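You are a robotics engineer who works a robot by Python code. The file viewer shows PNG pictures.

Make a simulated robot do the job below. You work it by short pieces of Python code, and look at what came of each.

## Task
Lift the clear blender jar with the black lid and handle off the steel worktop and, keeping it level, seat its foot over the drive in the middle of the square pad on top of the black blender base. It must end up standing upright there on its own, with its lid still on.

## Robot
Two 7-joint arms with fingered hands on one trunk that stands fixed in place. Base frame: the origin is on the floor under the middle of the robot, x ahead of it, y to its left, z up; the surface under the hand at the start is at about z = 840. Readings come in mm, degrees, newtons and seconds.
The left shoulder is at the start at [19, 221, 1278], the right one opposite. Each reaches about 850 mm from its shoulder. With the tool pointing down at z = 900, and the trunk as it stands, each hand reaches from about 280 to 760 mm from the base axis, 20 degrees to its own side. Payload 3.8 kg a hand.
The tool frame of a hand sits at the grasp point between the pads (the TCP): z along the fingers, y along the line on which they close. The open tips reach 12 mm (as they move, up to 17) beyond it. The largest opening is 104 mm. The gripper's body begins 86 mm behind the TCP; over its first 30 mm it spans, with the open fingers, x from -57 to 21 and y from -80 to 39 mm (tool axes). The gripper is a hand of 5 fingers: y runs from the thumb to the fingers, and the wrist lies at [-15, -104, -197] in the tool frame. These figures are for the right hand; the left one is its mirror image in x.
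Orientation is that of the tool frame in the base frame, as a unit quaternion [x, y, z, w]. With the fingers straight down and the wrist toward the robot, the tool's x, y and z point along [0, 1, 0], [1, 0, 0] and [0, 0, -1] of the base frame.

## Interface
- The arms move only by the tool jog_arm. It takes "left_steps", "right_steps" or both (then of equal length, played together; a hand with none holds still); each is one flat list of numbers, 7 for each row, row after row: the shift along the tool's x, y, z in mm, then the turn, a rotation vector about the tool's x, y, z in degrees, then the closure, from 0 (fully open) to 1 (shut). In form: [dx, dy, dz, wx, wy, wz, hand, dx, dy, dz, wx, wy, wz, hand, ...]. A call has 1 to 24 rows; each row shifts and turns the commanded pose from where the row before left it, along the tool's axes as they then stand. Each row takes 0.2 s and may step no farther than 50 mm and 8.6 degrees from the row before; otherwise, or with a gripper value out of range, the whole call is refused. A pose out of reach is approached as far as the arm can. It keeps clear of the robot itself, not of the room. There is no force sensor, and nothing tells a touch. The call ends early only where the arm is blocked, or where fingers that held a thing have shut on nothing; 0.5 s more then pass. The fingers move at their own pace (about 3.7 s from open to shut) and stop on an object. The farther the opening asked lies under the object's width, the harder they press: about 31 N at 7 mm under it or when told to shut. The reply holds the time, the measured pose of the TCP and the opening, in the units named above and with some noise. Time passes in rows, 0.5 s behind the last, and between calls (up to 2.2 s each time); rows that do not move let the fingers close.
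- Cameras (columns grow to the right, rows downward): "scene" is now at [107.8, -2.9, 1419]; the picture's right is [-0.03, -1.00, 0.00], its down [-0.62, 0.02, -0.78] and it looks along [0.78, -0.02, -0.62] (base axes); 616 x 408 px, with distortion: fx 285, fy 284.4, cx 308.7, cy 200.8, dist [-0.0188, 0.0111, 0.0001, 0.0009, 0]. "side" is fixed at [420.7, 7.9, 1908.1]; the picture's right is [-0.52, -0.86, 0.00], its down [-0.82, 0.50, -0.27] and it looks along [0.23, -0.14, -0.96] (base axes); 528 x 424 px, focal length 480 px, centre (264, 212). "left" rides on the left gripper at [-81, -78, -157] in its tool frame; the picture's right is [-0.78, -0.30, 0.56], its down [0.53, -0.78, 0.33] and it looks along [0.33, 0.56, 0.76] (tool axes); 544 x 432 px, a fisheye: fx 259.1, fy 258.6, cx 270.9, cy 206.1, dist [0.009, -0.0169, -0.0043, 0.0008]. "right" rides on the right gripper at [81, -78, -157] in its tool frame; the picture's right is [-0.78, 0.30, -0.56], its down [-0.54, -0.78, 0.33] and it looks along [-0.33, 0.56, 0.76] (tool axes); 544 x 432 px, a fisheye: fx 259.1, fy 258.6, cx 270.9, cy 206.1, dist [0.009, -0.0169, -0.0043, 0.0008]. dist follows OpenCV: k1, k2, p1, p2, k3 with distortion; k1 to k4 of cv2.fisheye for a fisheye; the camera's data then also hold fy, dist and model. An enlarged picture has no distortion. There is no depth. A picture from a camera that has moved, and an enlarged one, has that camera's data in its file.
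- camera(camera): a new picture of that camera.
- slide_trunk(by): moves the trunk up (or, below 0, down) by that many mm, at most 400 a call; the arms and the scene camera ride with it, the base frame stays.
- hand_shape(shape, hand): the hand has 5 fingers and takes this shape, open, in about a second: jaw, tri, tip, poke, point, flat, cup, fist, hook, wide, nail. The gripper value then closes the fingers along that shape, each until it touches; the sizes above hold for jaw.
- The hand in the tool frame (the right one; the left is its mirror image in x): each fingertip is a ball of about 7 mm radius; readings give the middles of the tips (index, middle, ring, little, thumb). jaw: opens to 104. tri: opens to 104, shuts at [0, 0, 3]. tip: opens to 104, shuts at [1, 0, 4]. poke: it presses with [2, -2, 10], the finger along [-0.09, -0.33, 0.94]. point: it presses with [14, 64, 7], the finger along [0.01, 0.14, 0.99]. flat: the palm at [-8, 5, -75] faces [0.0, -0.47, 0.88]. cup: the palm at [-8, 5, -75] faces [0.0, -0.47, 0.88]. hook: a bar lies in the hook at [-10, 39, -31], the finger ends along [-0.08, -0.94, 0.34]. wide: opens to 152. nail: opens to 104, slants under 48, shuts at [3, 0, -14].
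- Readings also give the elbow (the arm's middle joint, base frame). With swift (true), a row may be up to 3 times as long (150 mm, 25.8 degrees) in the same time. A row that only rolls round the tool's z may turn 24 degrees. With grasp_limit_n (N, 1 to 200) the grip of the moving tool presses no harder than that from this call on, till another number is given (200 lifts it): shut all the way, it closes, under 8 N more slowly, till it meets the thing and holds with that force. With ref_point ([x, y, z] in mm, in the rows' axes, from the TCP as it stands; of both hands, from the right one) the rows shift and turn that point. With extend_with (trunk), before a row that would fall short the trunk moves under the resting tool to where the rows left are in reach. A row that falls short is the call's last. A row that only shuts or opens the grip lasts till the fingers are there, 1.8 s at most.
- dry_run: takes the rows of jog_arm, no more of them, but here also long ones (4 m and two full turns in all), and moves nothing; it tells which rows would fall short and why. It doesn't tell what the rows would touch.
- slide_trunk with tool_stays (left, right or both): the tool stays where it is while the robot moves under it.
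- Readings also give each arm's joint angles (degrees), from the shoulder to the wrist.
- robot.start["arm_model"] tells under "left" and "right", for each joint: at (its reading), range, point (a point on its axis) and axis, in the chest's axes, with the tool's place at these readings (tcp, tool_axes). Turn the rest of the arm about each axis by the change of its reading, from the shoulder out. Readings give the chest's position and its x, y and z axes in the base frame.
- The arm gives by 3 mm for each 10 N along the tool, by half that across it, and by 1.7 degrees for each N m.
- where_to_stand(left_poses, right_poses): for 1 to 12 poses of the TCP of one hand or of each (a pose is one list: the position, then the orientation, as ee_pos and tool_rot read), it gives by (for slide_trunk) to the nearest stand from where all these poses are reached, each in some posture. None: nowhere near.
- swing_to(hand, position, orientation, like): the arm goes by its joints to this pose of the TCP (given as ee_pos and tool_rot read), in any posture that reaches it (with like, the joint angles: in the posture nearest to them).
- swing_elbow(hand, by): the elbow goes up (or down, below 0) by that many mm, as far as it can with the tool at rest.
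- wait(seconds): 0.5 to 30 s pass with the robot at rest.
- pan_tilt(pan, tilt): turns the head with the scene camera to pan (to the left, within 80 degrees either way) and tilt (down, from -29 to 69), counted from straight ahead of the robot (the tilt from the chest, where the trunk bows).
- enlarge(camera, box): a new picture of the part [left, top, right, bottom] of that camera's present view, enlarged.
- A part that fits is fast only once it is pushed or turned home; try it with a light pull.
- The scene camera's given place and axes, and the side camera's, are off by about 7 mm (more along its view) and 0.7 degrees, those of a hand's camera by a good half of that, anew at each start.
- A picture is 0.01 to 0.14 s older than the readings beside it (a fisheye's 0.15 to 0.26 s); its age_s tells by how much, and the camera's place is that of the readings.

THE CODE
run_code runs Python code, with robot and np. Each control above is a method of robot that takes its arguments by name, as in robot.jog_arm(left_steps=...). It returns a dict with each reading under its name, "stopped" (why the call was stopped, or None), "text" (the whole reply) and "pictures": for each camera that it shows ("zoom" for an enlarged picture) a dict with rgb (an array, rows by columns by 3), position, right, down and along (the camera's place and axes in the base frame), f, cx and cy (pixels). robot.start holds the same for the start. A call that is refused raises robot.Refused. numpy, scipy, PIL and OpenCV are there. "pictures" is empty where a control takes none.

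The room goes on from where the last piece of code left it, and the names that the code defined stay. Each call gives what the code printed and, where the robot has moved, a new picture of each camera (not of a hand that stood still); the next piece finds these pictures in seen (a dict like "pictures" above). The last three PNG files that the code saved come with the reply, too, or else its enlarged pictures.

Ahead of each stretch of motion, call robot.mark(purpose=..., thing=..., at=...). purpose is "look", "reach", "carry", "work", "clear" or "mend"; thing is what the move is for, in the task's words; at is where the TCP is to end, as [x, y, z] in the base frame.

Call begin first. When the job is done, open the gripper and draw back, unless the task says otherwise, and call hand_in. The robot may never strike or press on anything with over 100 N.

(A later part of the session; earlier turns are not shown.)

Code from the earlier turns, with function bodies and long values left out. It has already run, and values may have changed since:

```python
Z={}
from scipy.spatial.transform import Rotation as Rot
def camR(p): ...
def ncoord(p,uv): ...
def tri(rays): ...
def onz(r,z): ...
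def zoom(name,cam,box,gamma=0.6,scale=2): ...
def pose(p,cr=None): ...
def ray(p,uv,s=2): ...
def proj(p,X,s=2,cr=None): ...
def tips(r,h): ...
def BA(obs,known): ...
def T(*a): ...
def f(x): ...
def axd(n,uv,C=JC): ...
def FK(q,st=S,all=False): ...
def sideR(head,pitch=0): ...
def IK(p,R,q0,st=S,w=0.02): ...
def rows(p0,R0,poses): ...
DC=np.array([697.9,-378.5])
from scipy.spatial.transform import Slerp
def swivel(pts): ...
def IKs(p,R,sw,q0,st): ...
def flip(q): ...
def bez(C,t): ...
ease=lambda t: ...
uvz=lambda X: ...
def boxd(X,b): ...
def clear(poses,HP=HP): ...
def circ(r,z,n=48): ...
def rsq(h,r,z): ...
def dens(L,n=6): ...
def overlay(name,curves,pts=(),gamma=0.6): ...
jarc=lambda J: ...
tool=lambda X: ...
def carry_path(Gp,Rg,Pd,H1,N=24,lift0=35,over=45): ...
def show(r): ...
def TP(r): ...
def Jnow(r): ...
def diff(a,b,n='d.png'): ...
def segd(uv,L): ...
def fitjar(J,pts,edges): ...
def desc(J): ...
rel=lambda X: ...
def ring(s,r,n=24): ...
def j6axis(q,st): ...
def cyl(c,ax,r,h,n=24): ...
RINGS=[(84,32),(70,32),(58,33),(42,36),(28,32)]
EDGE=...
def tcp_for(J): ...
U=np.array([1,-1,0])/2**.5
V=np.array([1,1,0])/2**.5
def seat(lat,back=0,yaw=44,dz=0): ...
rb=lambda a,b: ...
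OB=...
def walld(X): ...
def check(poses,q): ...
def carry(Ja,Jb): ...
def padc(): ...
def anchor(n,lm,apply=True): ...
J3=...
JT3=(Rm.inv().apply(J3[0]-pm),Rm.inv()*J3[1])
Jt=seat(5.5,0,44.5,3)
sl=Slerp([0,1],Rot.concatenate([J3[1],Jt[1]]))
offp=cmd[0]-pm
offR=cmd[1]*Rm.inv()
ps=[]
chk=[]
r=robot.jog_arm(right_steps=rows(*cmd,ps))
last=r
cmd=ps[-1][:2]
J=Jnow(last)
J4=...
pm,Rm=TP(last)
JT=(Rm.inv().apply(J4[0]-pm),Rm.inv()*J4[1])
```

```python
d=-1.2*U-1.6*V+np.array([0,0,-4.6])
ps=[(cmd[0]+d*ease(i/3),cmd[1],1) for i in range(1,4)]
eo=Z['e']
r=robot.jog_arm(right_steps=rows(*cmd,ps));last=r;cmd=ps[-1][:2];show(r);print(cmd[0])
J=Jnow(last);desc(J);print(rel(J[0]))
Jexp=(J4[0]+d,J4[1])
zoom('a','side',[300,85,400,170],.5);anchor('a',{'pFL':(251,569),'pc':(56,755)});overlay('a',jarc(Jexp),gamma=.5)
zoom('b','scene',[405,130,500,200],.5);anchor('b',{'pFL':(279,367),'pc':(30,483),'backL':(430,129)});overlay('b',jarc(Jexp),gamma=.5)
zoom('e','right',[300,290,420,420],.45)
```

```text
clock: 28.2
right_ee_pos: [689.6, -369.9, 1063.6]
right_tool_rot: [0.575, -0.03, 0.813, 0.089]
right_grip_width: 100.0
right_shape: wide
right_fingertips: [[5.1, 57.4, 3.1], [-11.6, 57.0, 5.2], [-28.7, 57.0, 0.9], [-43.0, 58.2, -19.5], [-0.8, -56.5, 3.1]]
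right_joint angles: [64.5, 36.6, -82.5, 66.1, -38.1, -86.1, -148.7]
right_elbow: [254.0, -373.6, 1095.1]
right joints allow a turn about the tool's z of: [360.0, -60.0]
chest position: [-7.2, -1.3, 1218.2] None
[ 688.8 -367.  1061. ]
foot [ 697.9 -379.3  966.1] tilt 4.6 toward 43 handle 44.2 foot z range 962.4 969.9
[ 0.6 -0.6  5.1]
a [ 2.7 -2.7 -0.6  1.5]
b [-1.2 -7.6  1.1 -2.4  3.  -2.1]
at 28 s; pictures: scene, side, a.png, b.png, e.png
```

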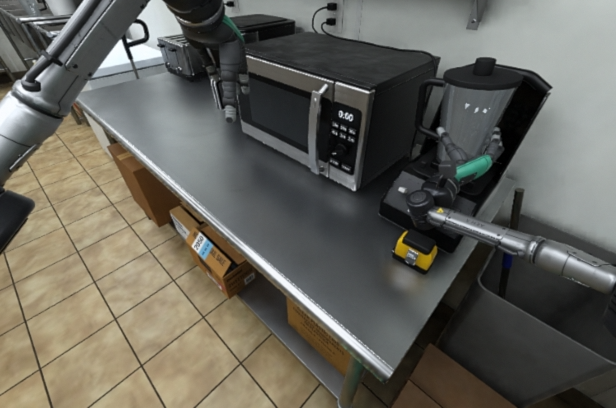

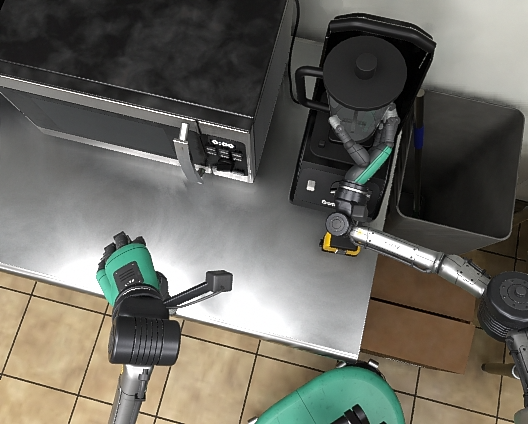

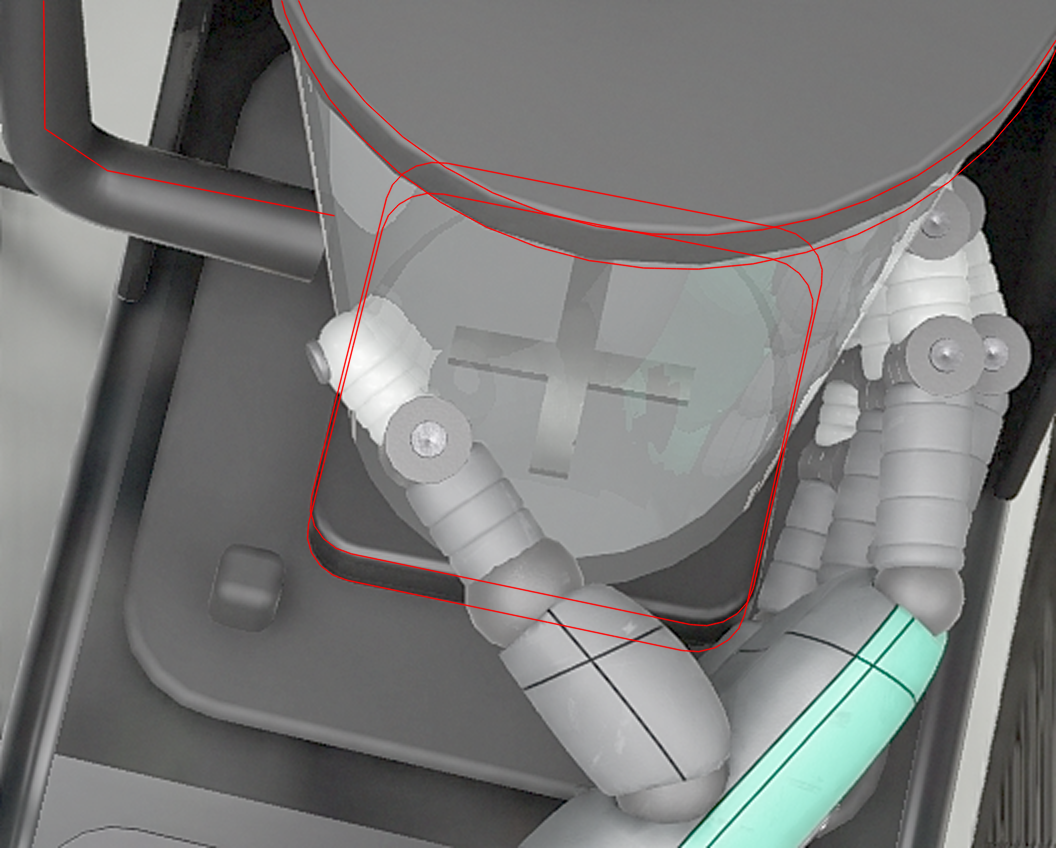

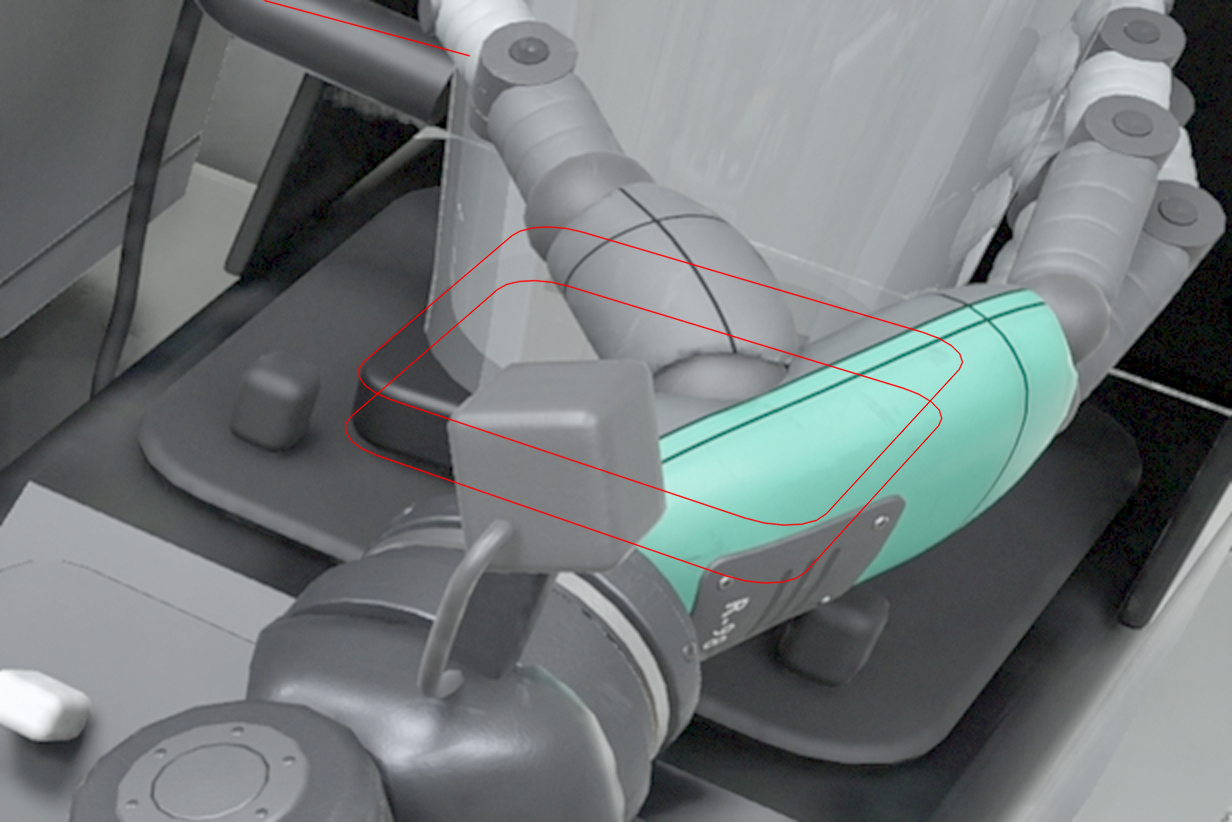

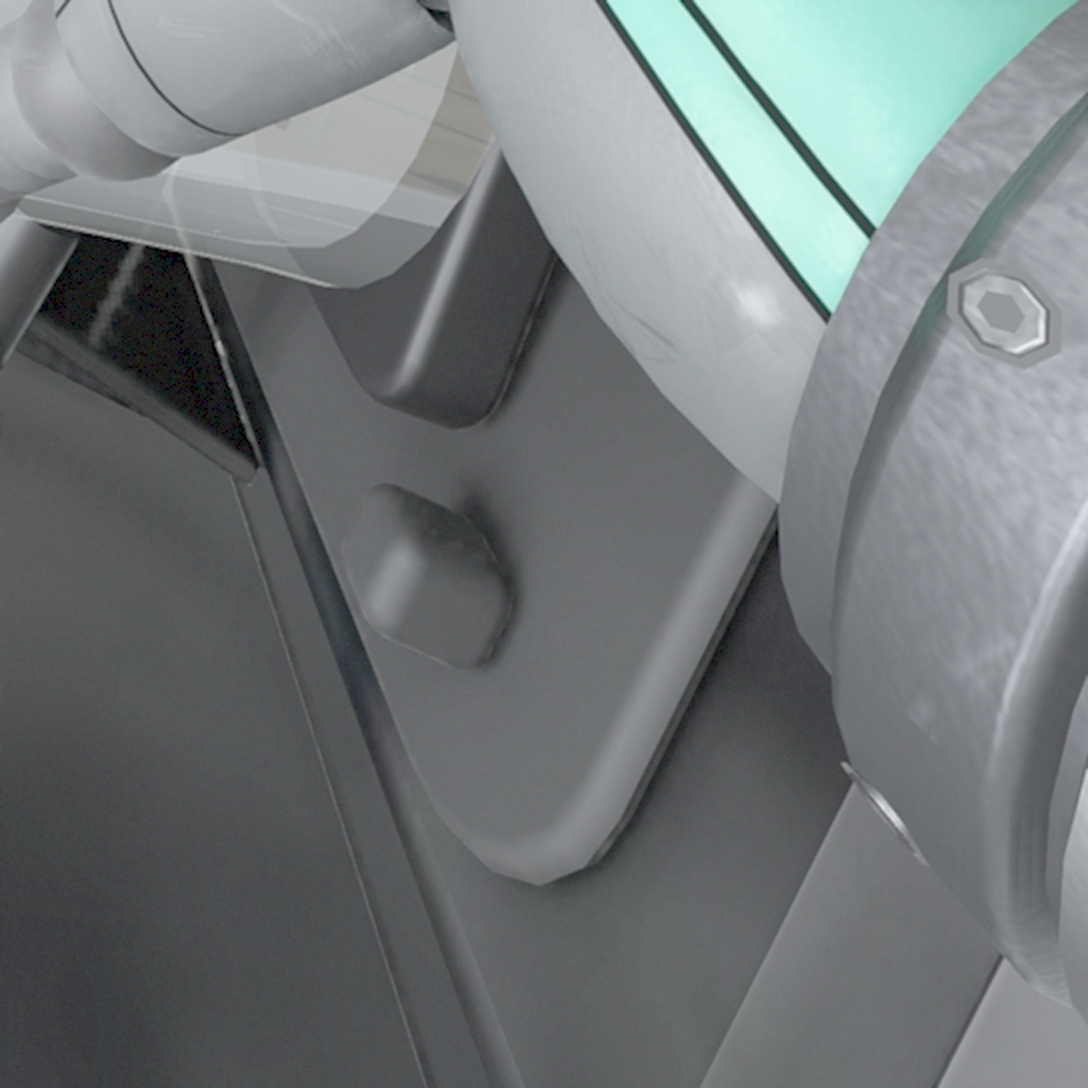

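```python
robot.mark(purpose="clear",thing="clear blender jar",at=[575,-325,1095])
ps=[(cmd[0],cmd[1],g) for g in (.335,.31,.285,.26,.225,.18,.12)]
r=robot.jog_arm(right_steps=rows(*cmd,ps));last=r;show(r)
Jf=(np.r_[DC,960.5],Rot.from_euler('z',44.3,degrees=True))
zoom('a','side',[285,30,425,175],.5);overlay('a',jarc(Jf),gamma=.5)
zoom('b','scene',[390,45,535,205],.5);overlay('b',jarc(Jf),gamma=.5)
zoom('e','right',[300,290,420,420],.45)
```

```text
clock: 30.8
right_ee_pos: [688.3, -369.7, 1064.2]
right_tool_rot: [0.575, -0.03, 0.812, 0.09]
right_grip_width: 134.1
right_shape: wide
right_fingertips: [[5.4, 73.5, -6.8], [-10.7, 74.0, -5.2], [-26.8, 75.0, -8.6], [-43.5, 67.8, -28.4], [0.4, -73.4, -6.6]]
right_joint angles: [64.5, 36.9, -82.6, 66.5, -38.0, -86.2, -149.0]
right_elbow: [250.4, -372.8, 1097.3]
right joints allow a turn about the tool's z of: [360.0, -60.0]
chest position: [-8.7, 0.4, 1218.2] None
at 31 s; pictures: scene, right, side, a.png, b.png, e.png
```

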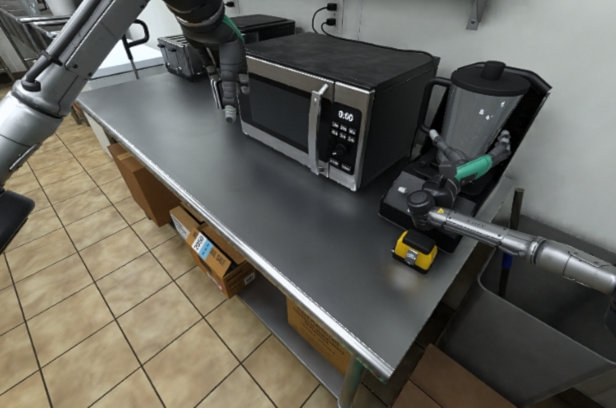

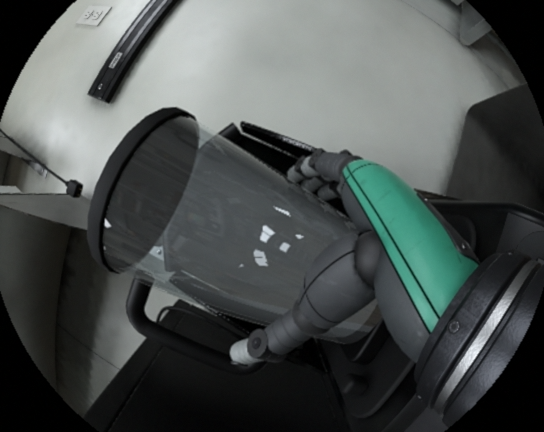

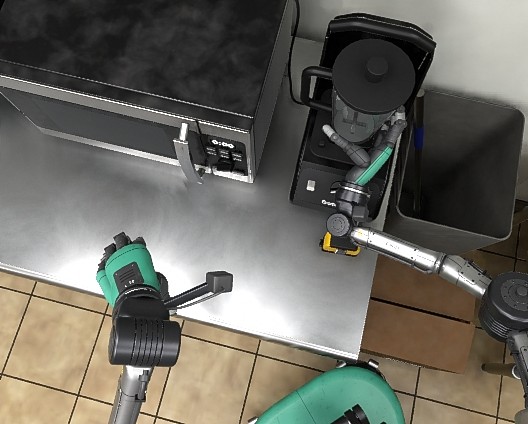

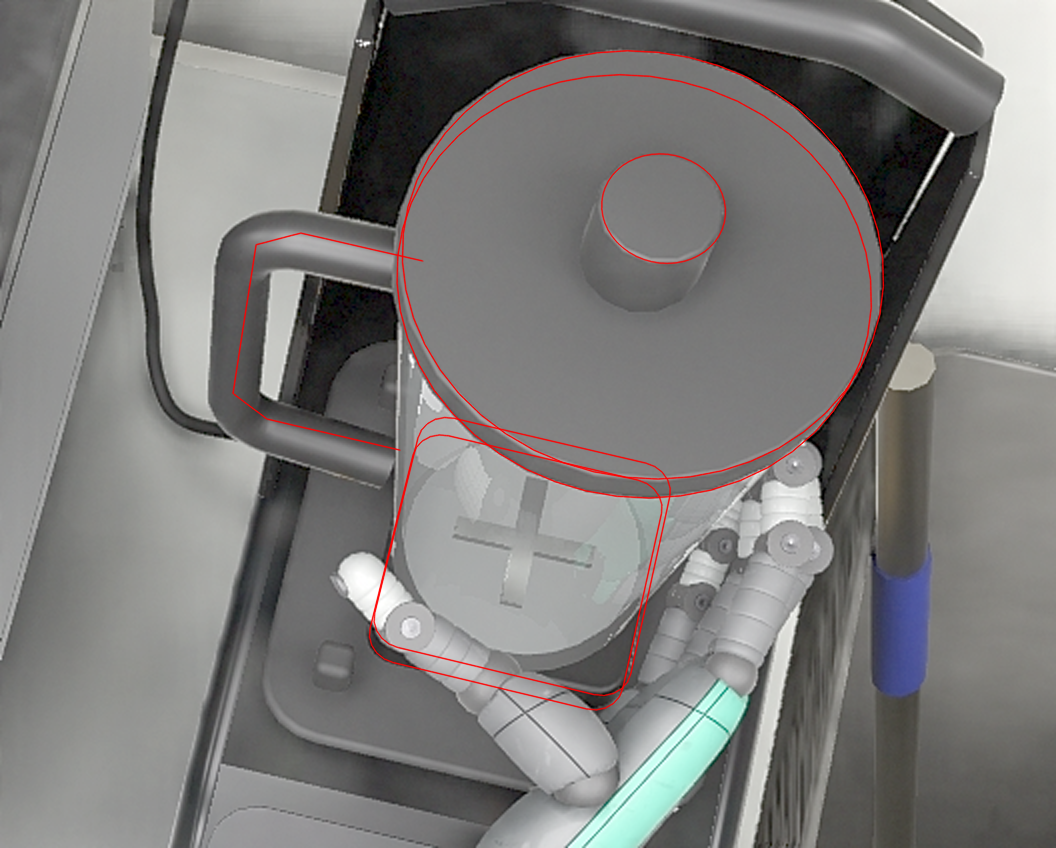

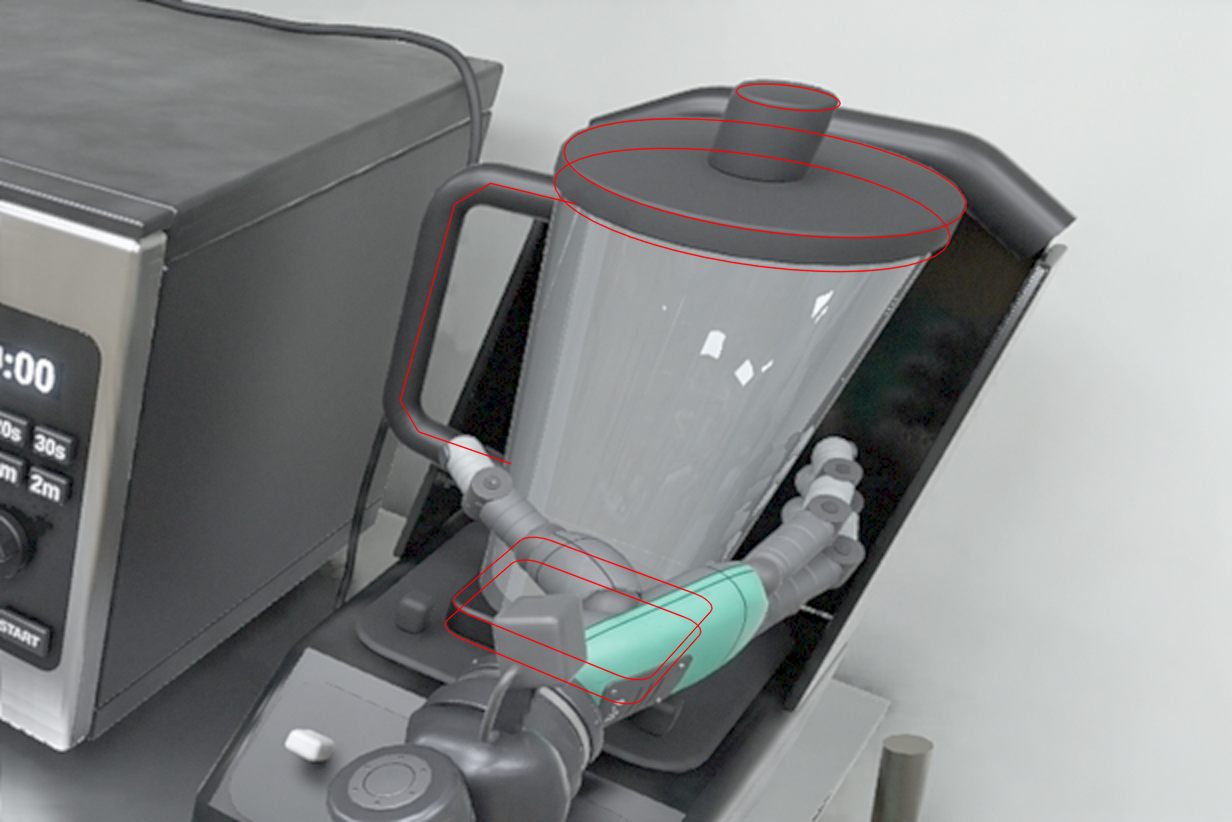

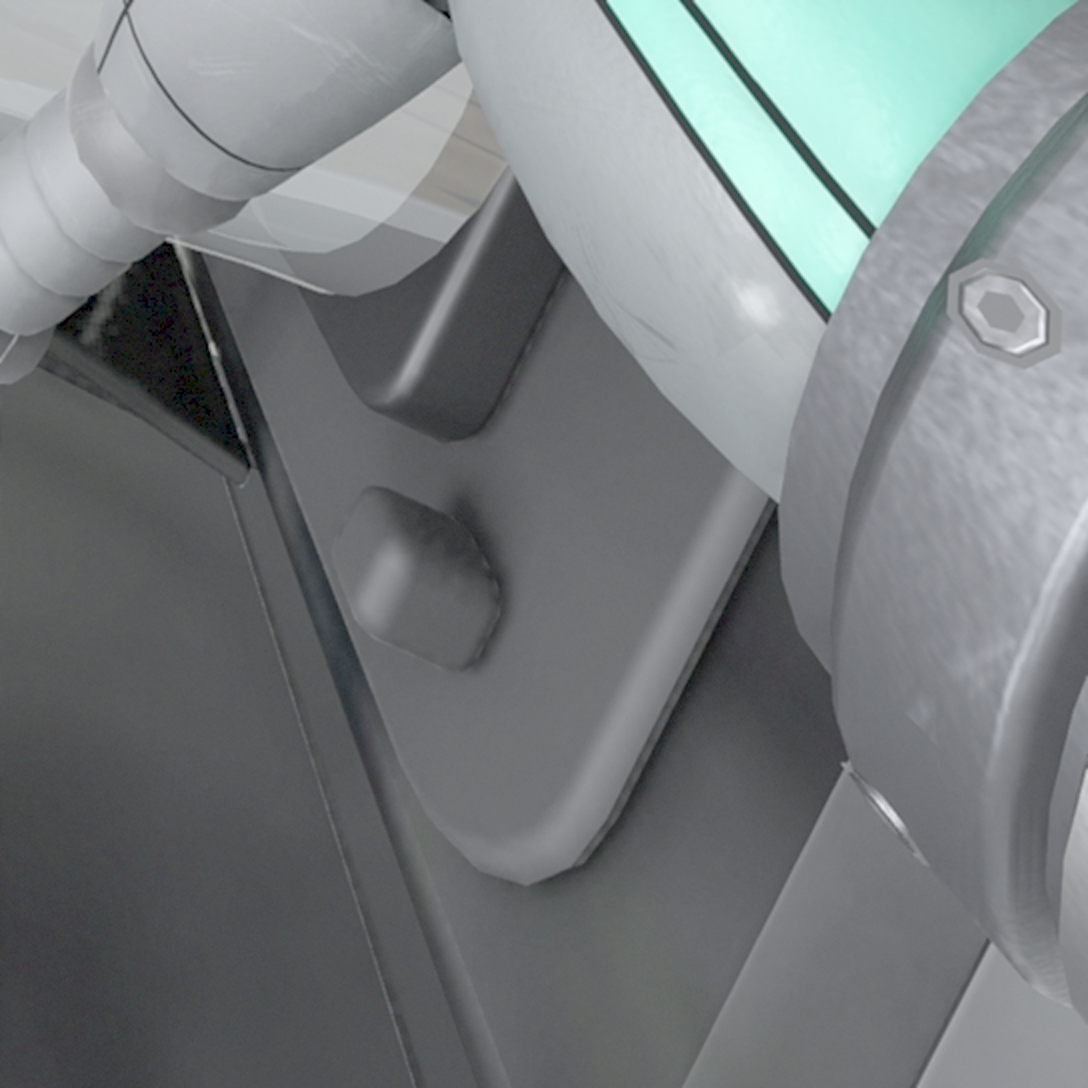

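```python
pm,Rm=TP(last)
az=lambda a:np.array([np.cos(np.radians(a)),np.sin(np.radians(a)),0])
C=[np.zeros(3),25*az(168)+[0,0,18],75*az(165)+[0,0,30],145*az(158)+[0,0,40]]
N=10
dl=[bez(C,ease(i/N)) for i in range(1,N+1)]
F=np.r_[np.array(last['right_fingertips'],float),[[-10,69,-50],[-10,78,-25],[-28,73,-27],[-28,65,-50],[8,66,-23],[10,54,-46],[-45,58,-42],[-47,44,-58]]]
for d in [np.zeros(3)]+dl:
    X=pm+d+Rm.apply(F);gap=np.linalg.norm(X[:,:2]-DC,axis=1)-(44.4+.118*(X[:,2]-960.5))-8
    print(d,round(gap.min(),1),round(walld(X).min()-9,1))
for k in ('pFR','pFL','dial','btn','tape'):
    print(k,[round(float(boxd(np.concatenate([pm+d+Rm.apply(EDGE)]+[pm+d+Rm.apply(ring(*x)) for x in RINGS]),OB[k]).min())) for d in dl])
ps=[(cmd[0]+d,cmd[1],.12 if i<5 else 0) for i,d in enumerate(dl)]
txt=robot.dry_run(right_steps=rows(*cmd,ps))['text'];print(txt);assert txt.startswith('every')
robot.mark(purpose="clear",thing="clear blender jar",at=[float(v) for v in ps[-1][0]])
r=robot.jog_arm(right_steps=rows(*cmd,ps));last=r;cmd=ps[-1][:2];show(r)
zoom('a','side',[285,30,425,215],.5);overlay('a',jarc(Jf)+padc()[:1],gamma=.5)
zoom('b','scene',[370,45,545,275],.5)
zoom('e','right',[130,110,370,350],.5)
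```

```text
[0. 0. 0.] 3.6 19.4
[-1.8  0.4  1.3] 4.0 20.1
[-7.6  1.7  5. ] 5.3 20.5
[-18.    4.5  10.4] 8.4 23.8
[-33.4   9.1  16.7] 14.2 34.5
[-53.1  16.   23. ] 24.9 52.7
[-75.6  25.1  28.8] 40.3 75.5
[-98.   35.3  33.5] 58.1 99.1
[-117.1   44.9   37.1] 74.7 119.9
[-129.9   51.8   39.3] 86.4 134.2
[-134.4   54.3   40. ] 90.7 139.3
pFR [6, 9, 16, 26, 45, 61, 76, 88, 97, 101]
pFL [86, 92, 104, 116, 133, 149, 162, 172, 179, 182]
dial [17, 22, 32, 45, 59, 78, 93, 105, 115, 118]
btn [22, 26, 35, 46, 56, 64, 71, 81, 88, 91]
tape [54, 55, 58, 63, 69, 75, 80, 87, 94, 97]
every row is in reach
right fingertips at the last pose, as now bent (base frame): [[533.0, -384.0, 1109.0], [540.0, -387.0, 1094.0], [542.0, -389.0, 1078.0], [531.0, -381.0, 1056.0], [562.0, -240.0, 1095.0]]
clock: 33.7
right_ee_pos: [554.6, -314.0, 1101.9]
right_tool_rot: [0.574, -0.03, 0.813, 0.089]
right_grip_width: 151.7
right_shape: wide
right_fingertips: [[5.9, 82.9, -14.1], [-11.0, 83.3, -13.0], [-27.2, 83.7, -16.5], [-44.7, 76.0, -34.8], [-0.3, -84.0, -16.9]]
right_joint angles: [60.9, 52.1, -84.6, 107.1, -40.2, -108.7, -161.2]
right_elbow: [202.1, -432.6, 1106.1]
right joints allow a turn about the tool's z of: [130.0, -20.0]
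chest position: [-9.3, 0.3, 1218.8] None
at 34 s; pictures: scene, right, side, a.png, b.png, e.png
```

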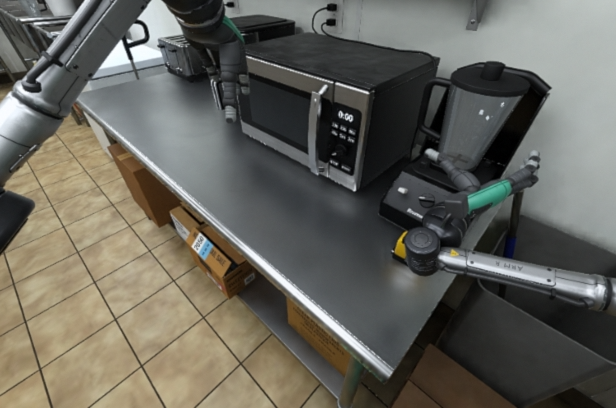

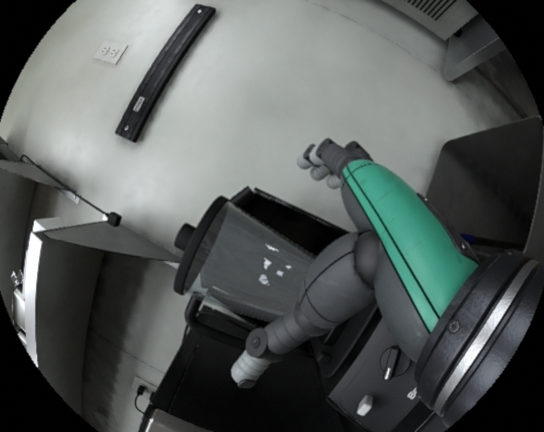

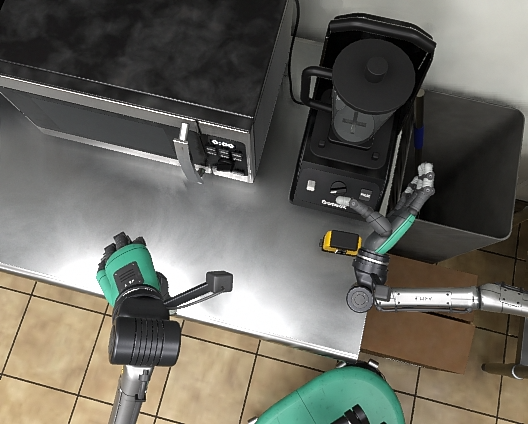

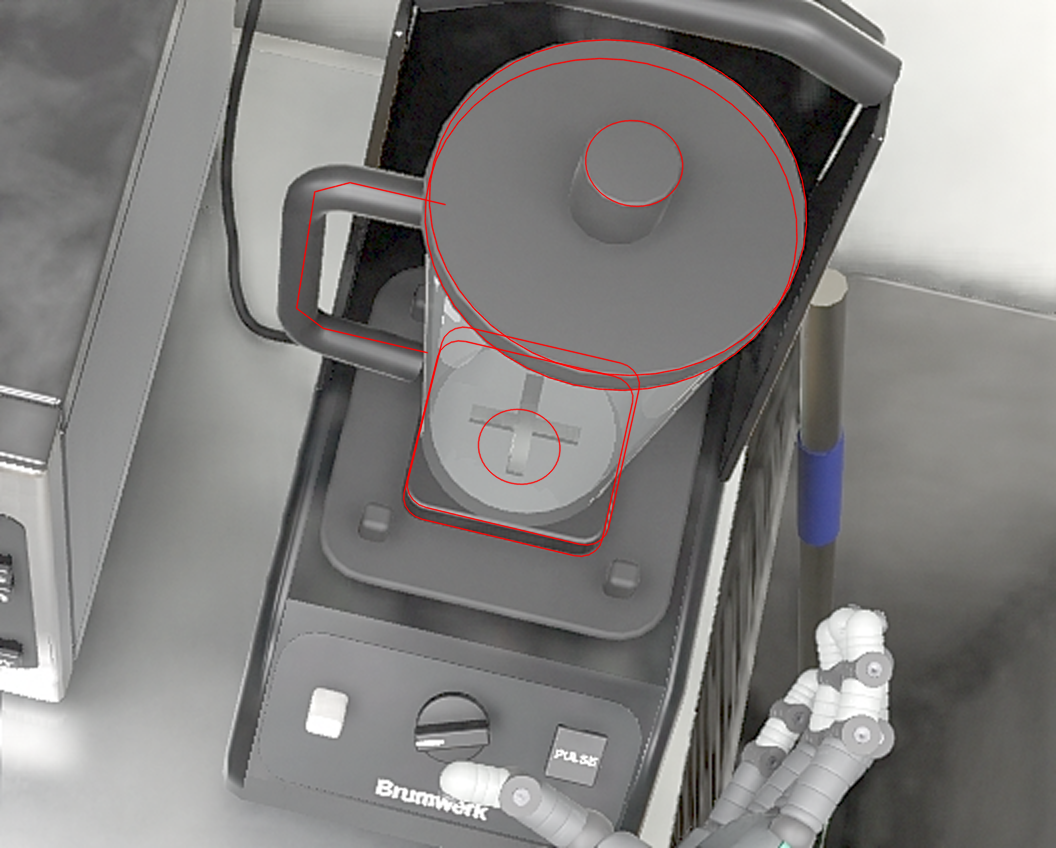

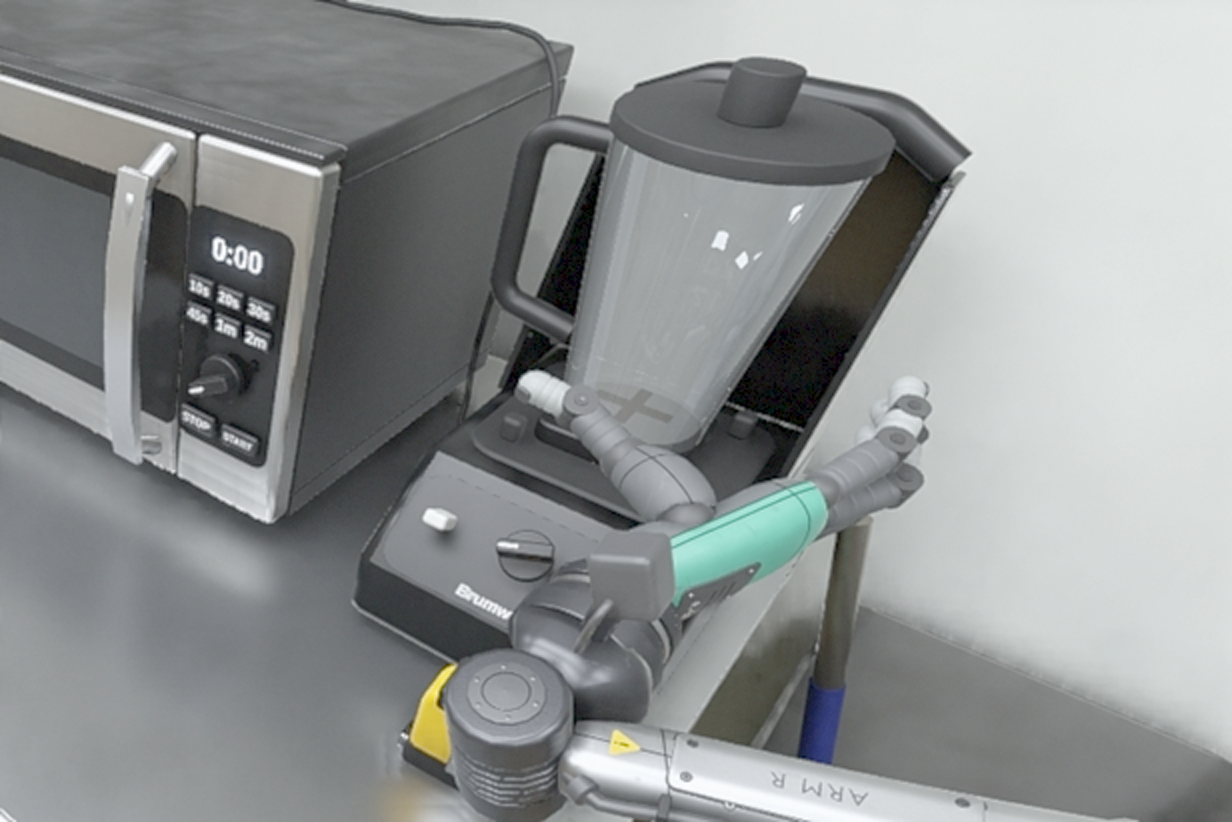

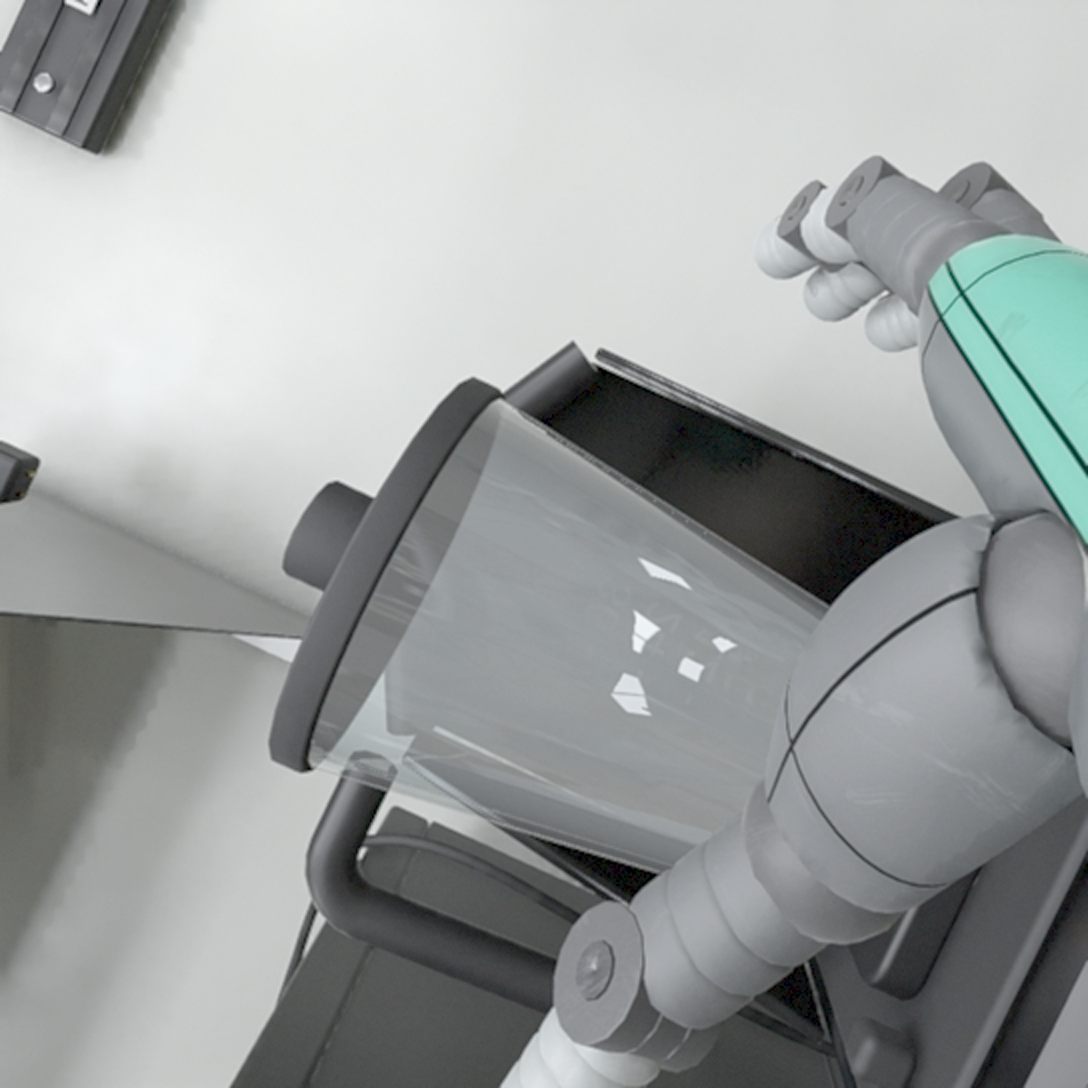

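Request:
hand_in()

```text
Handed in.
```

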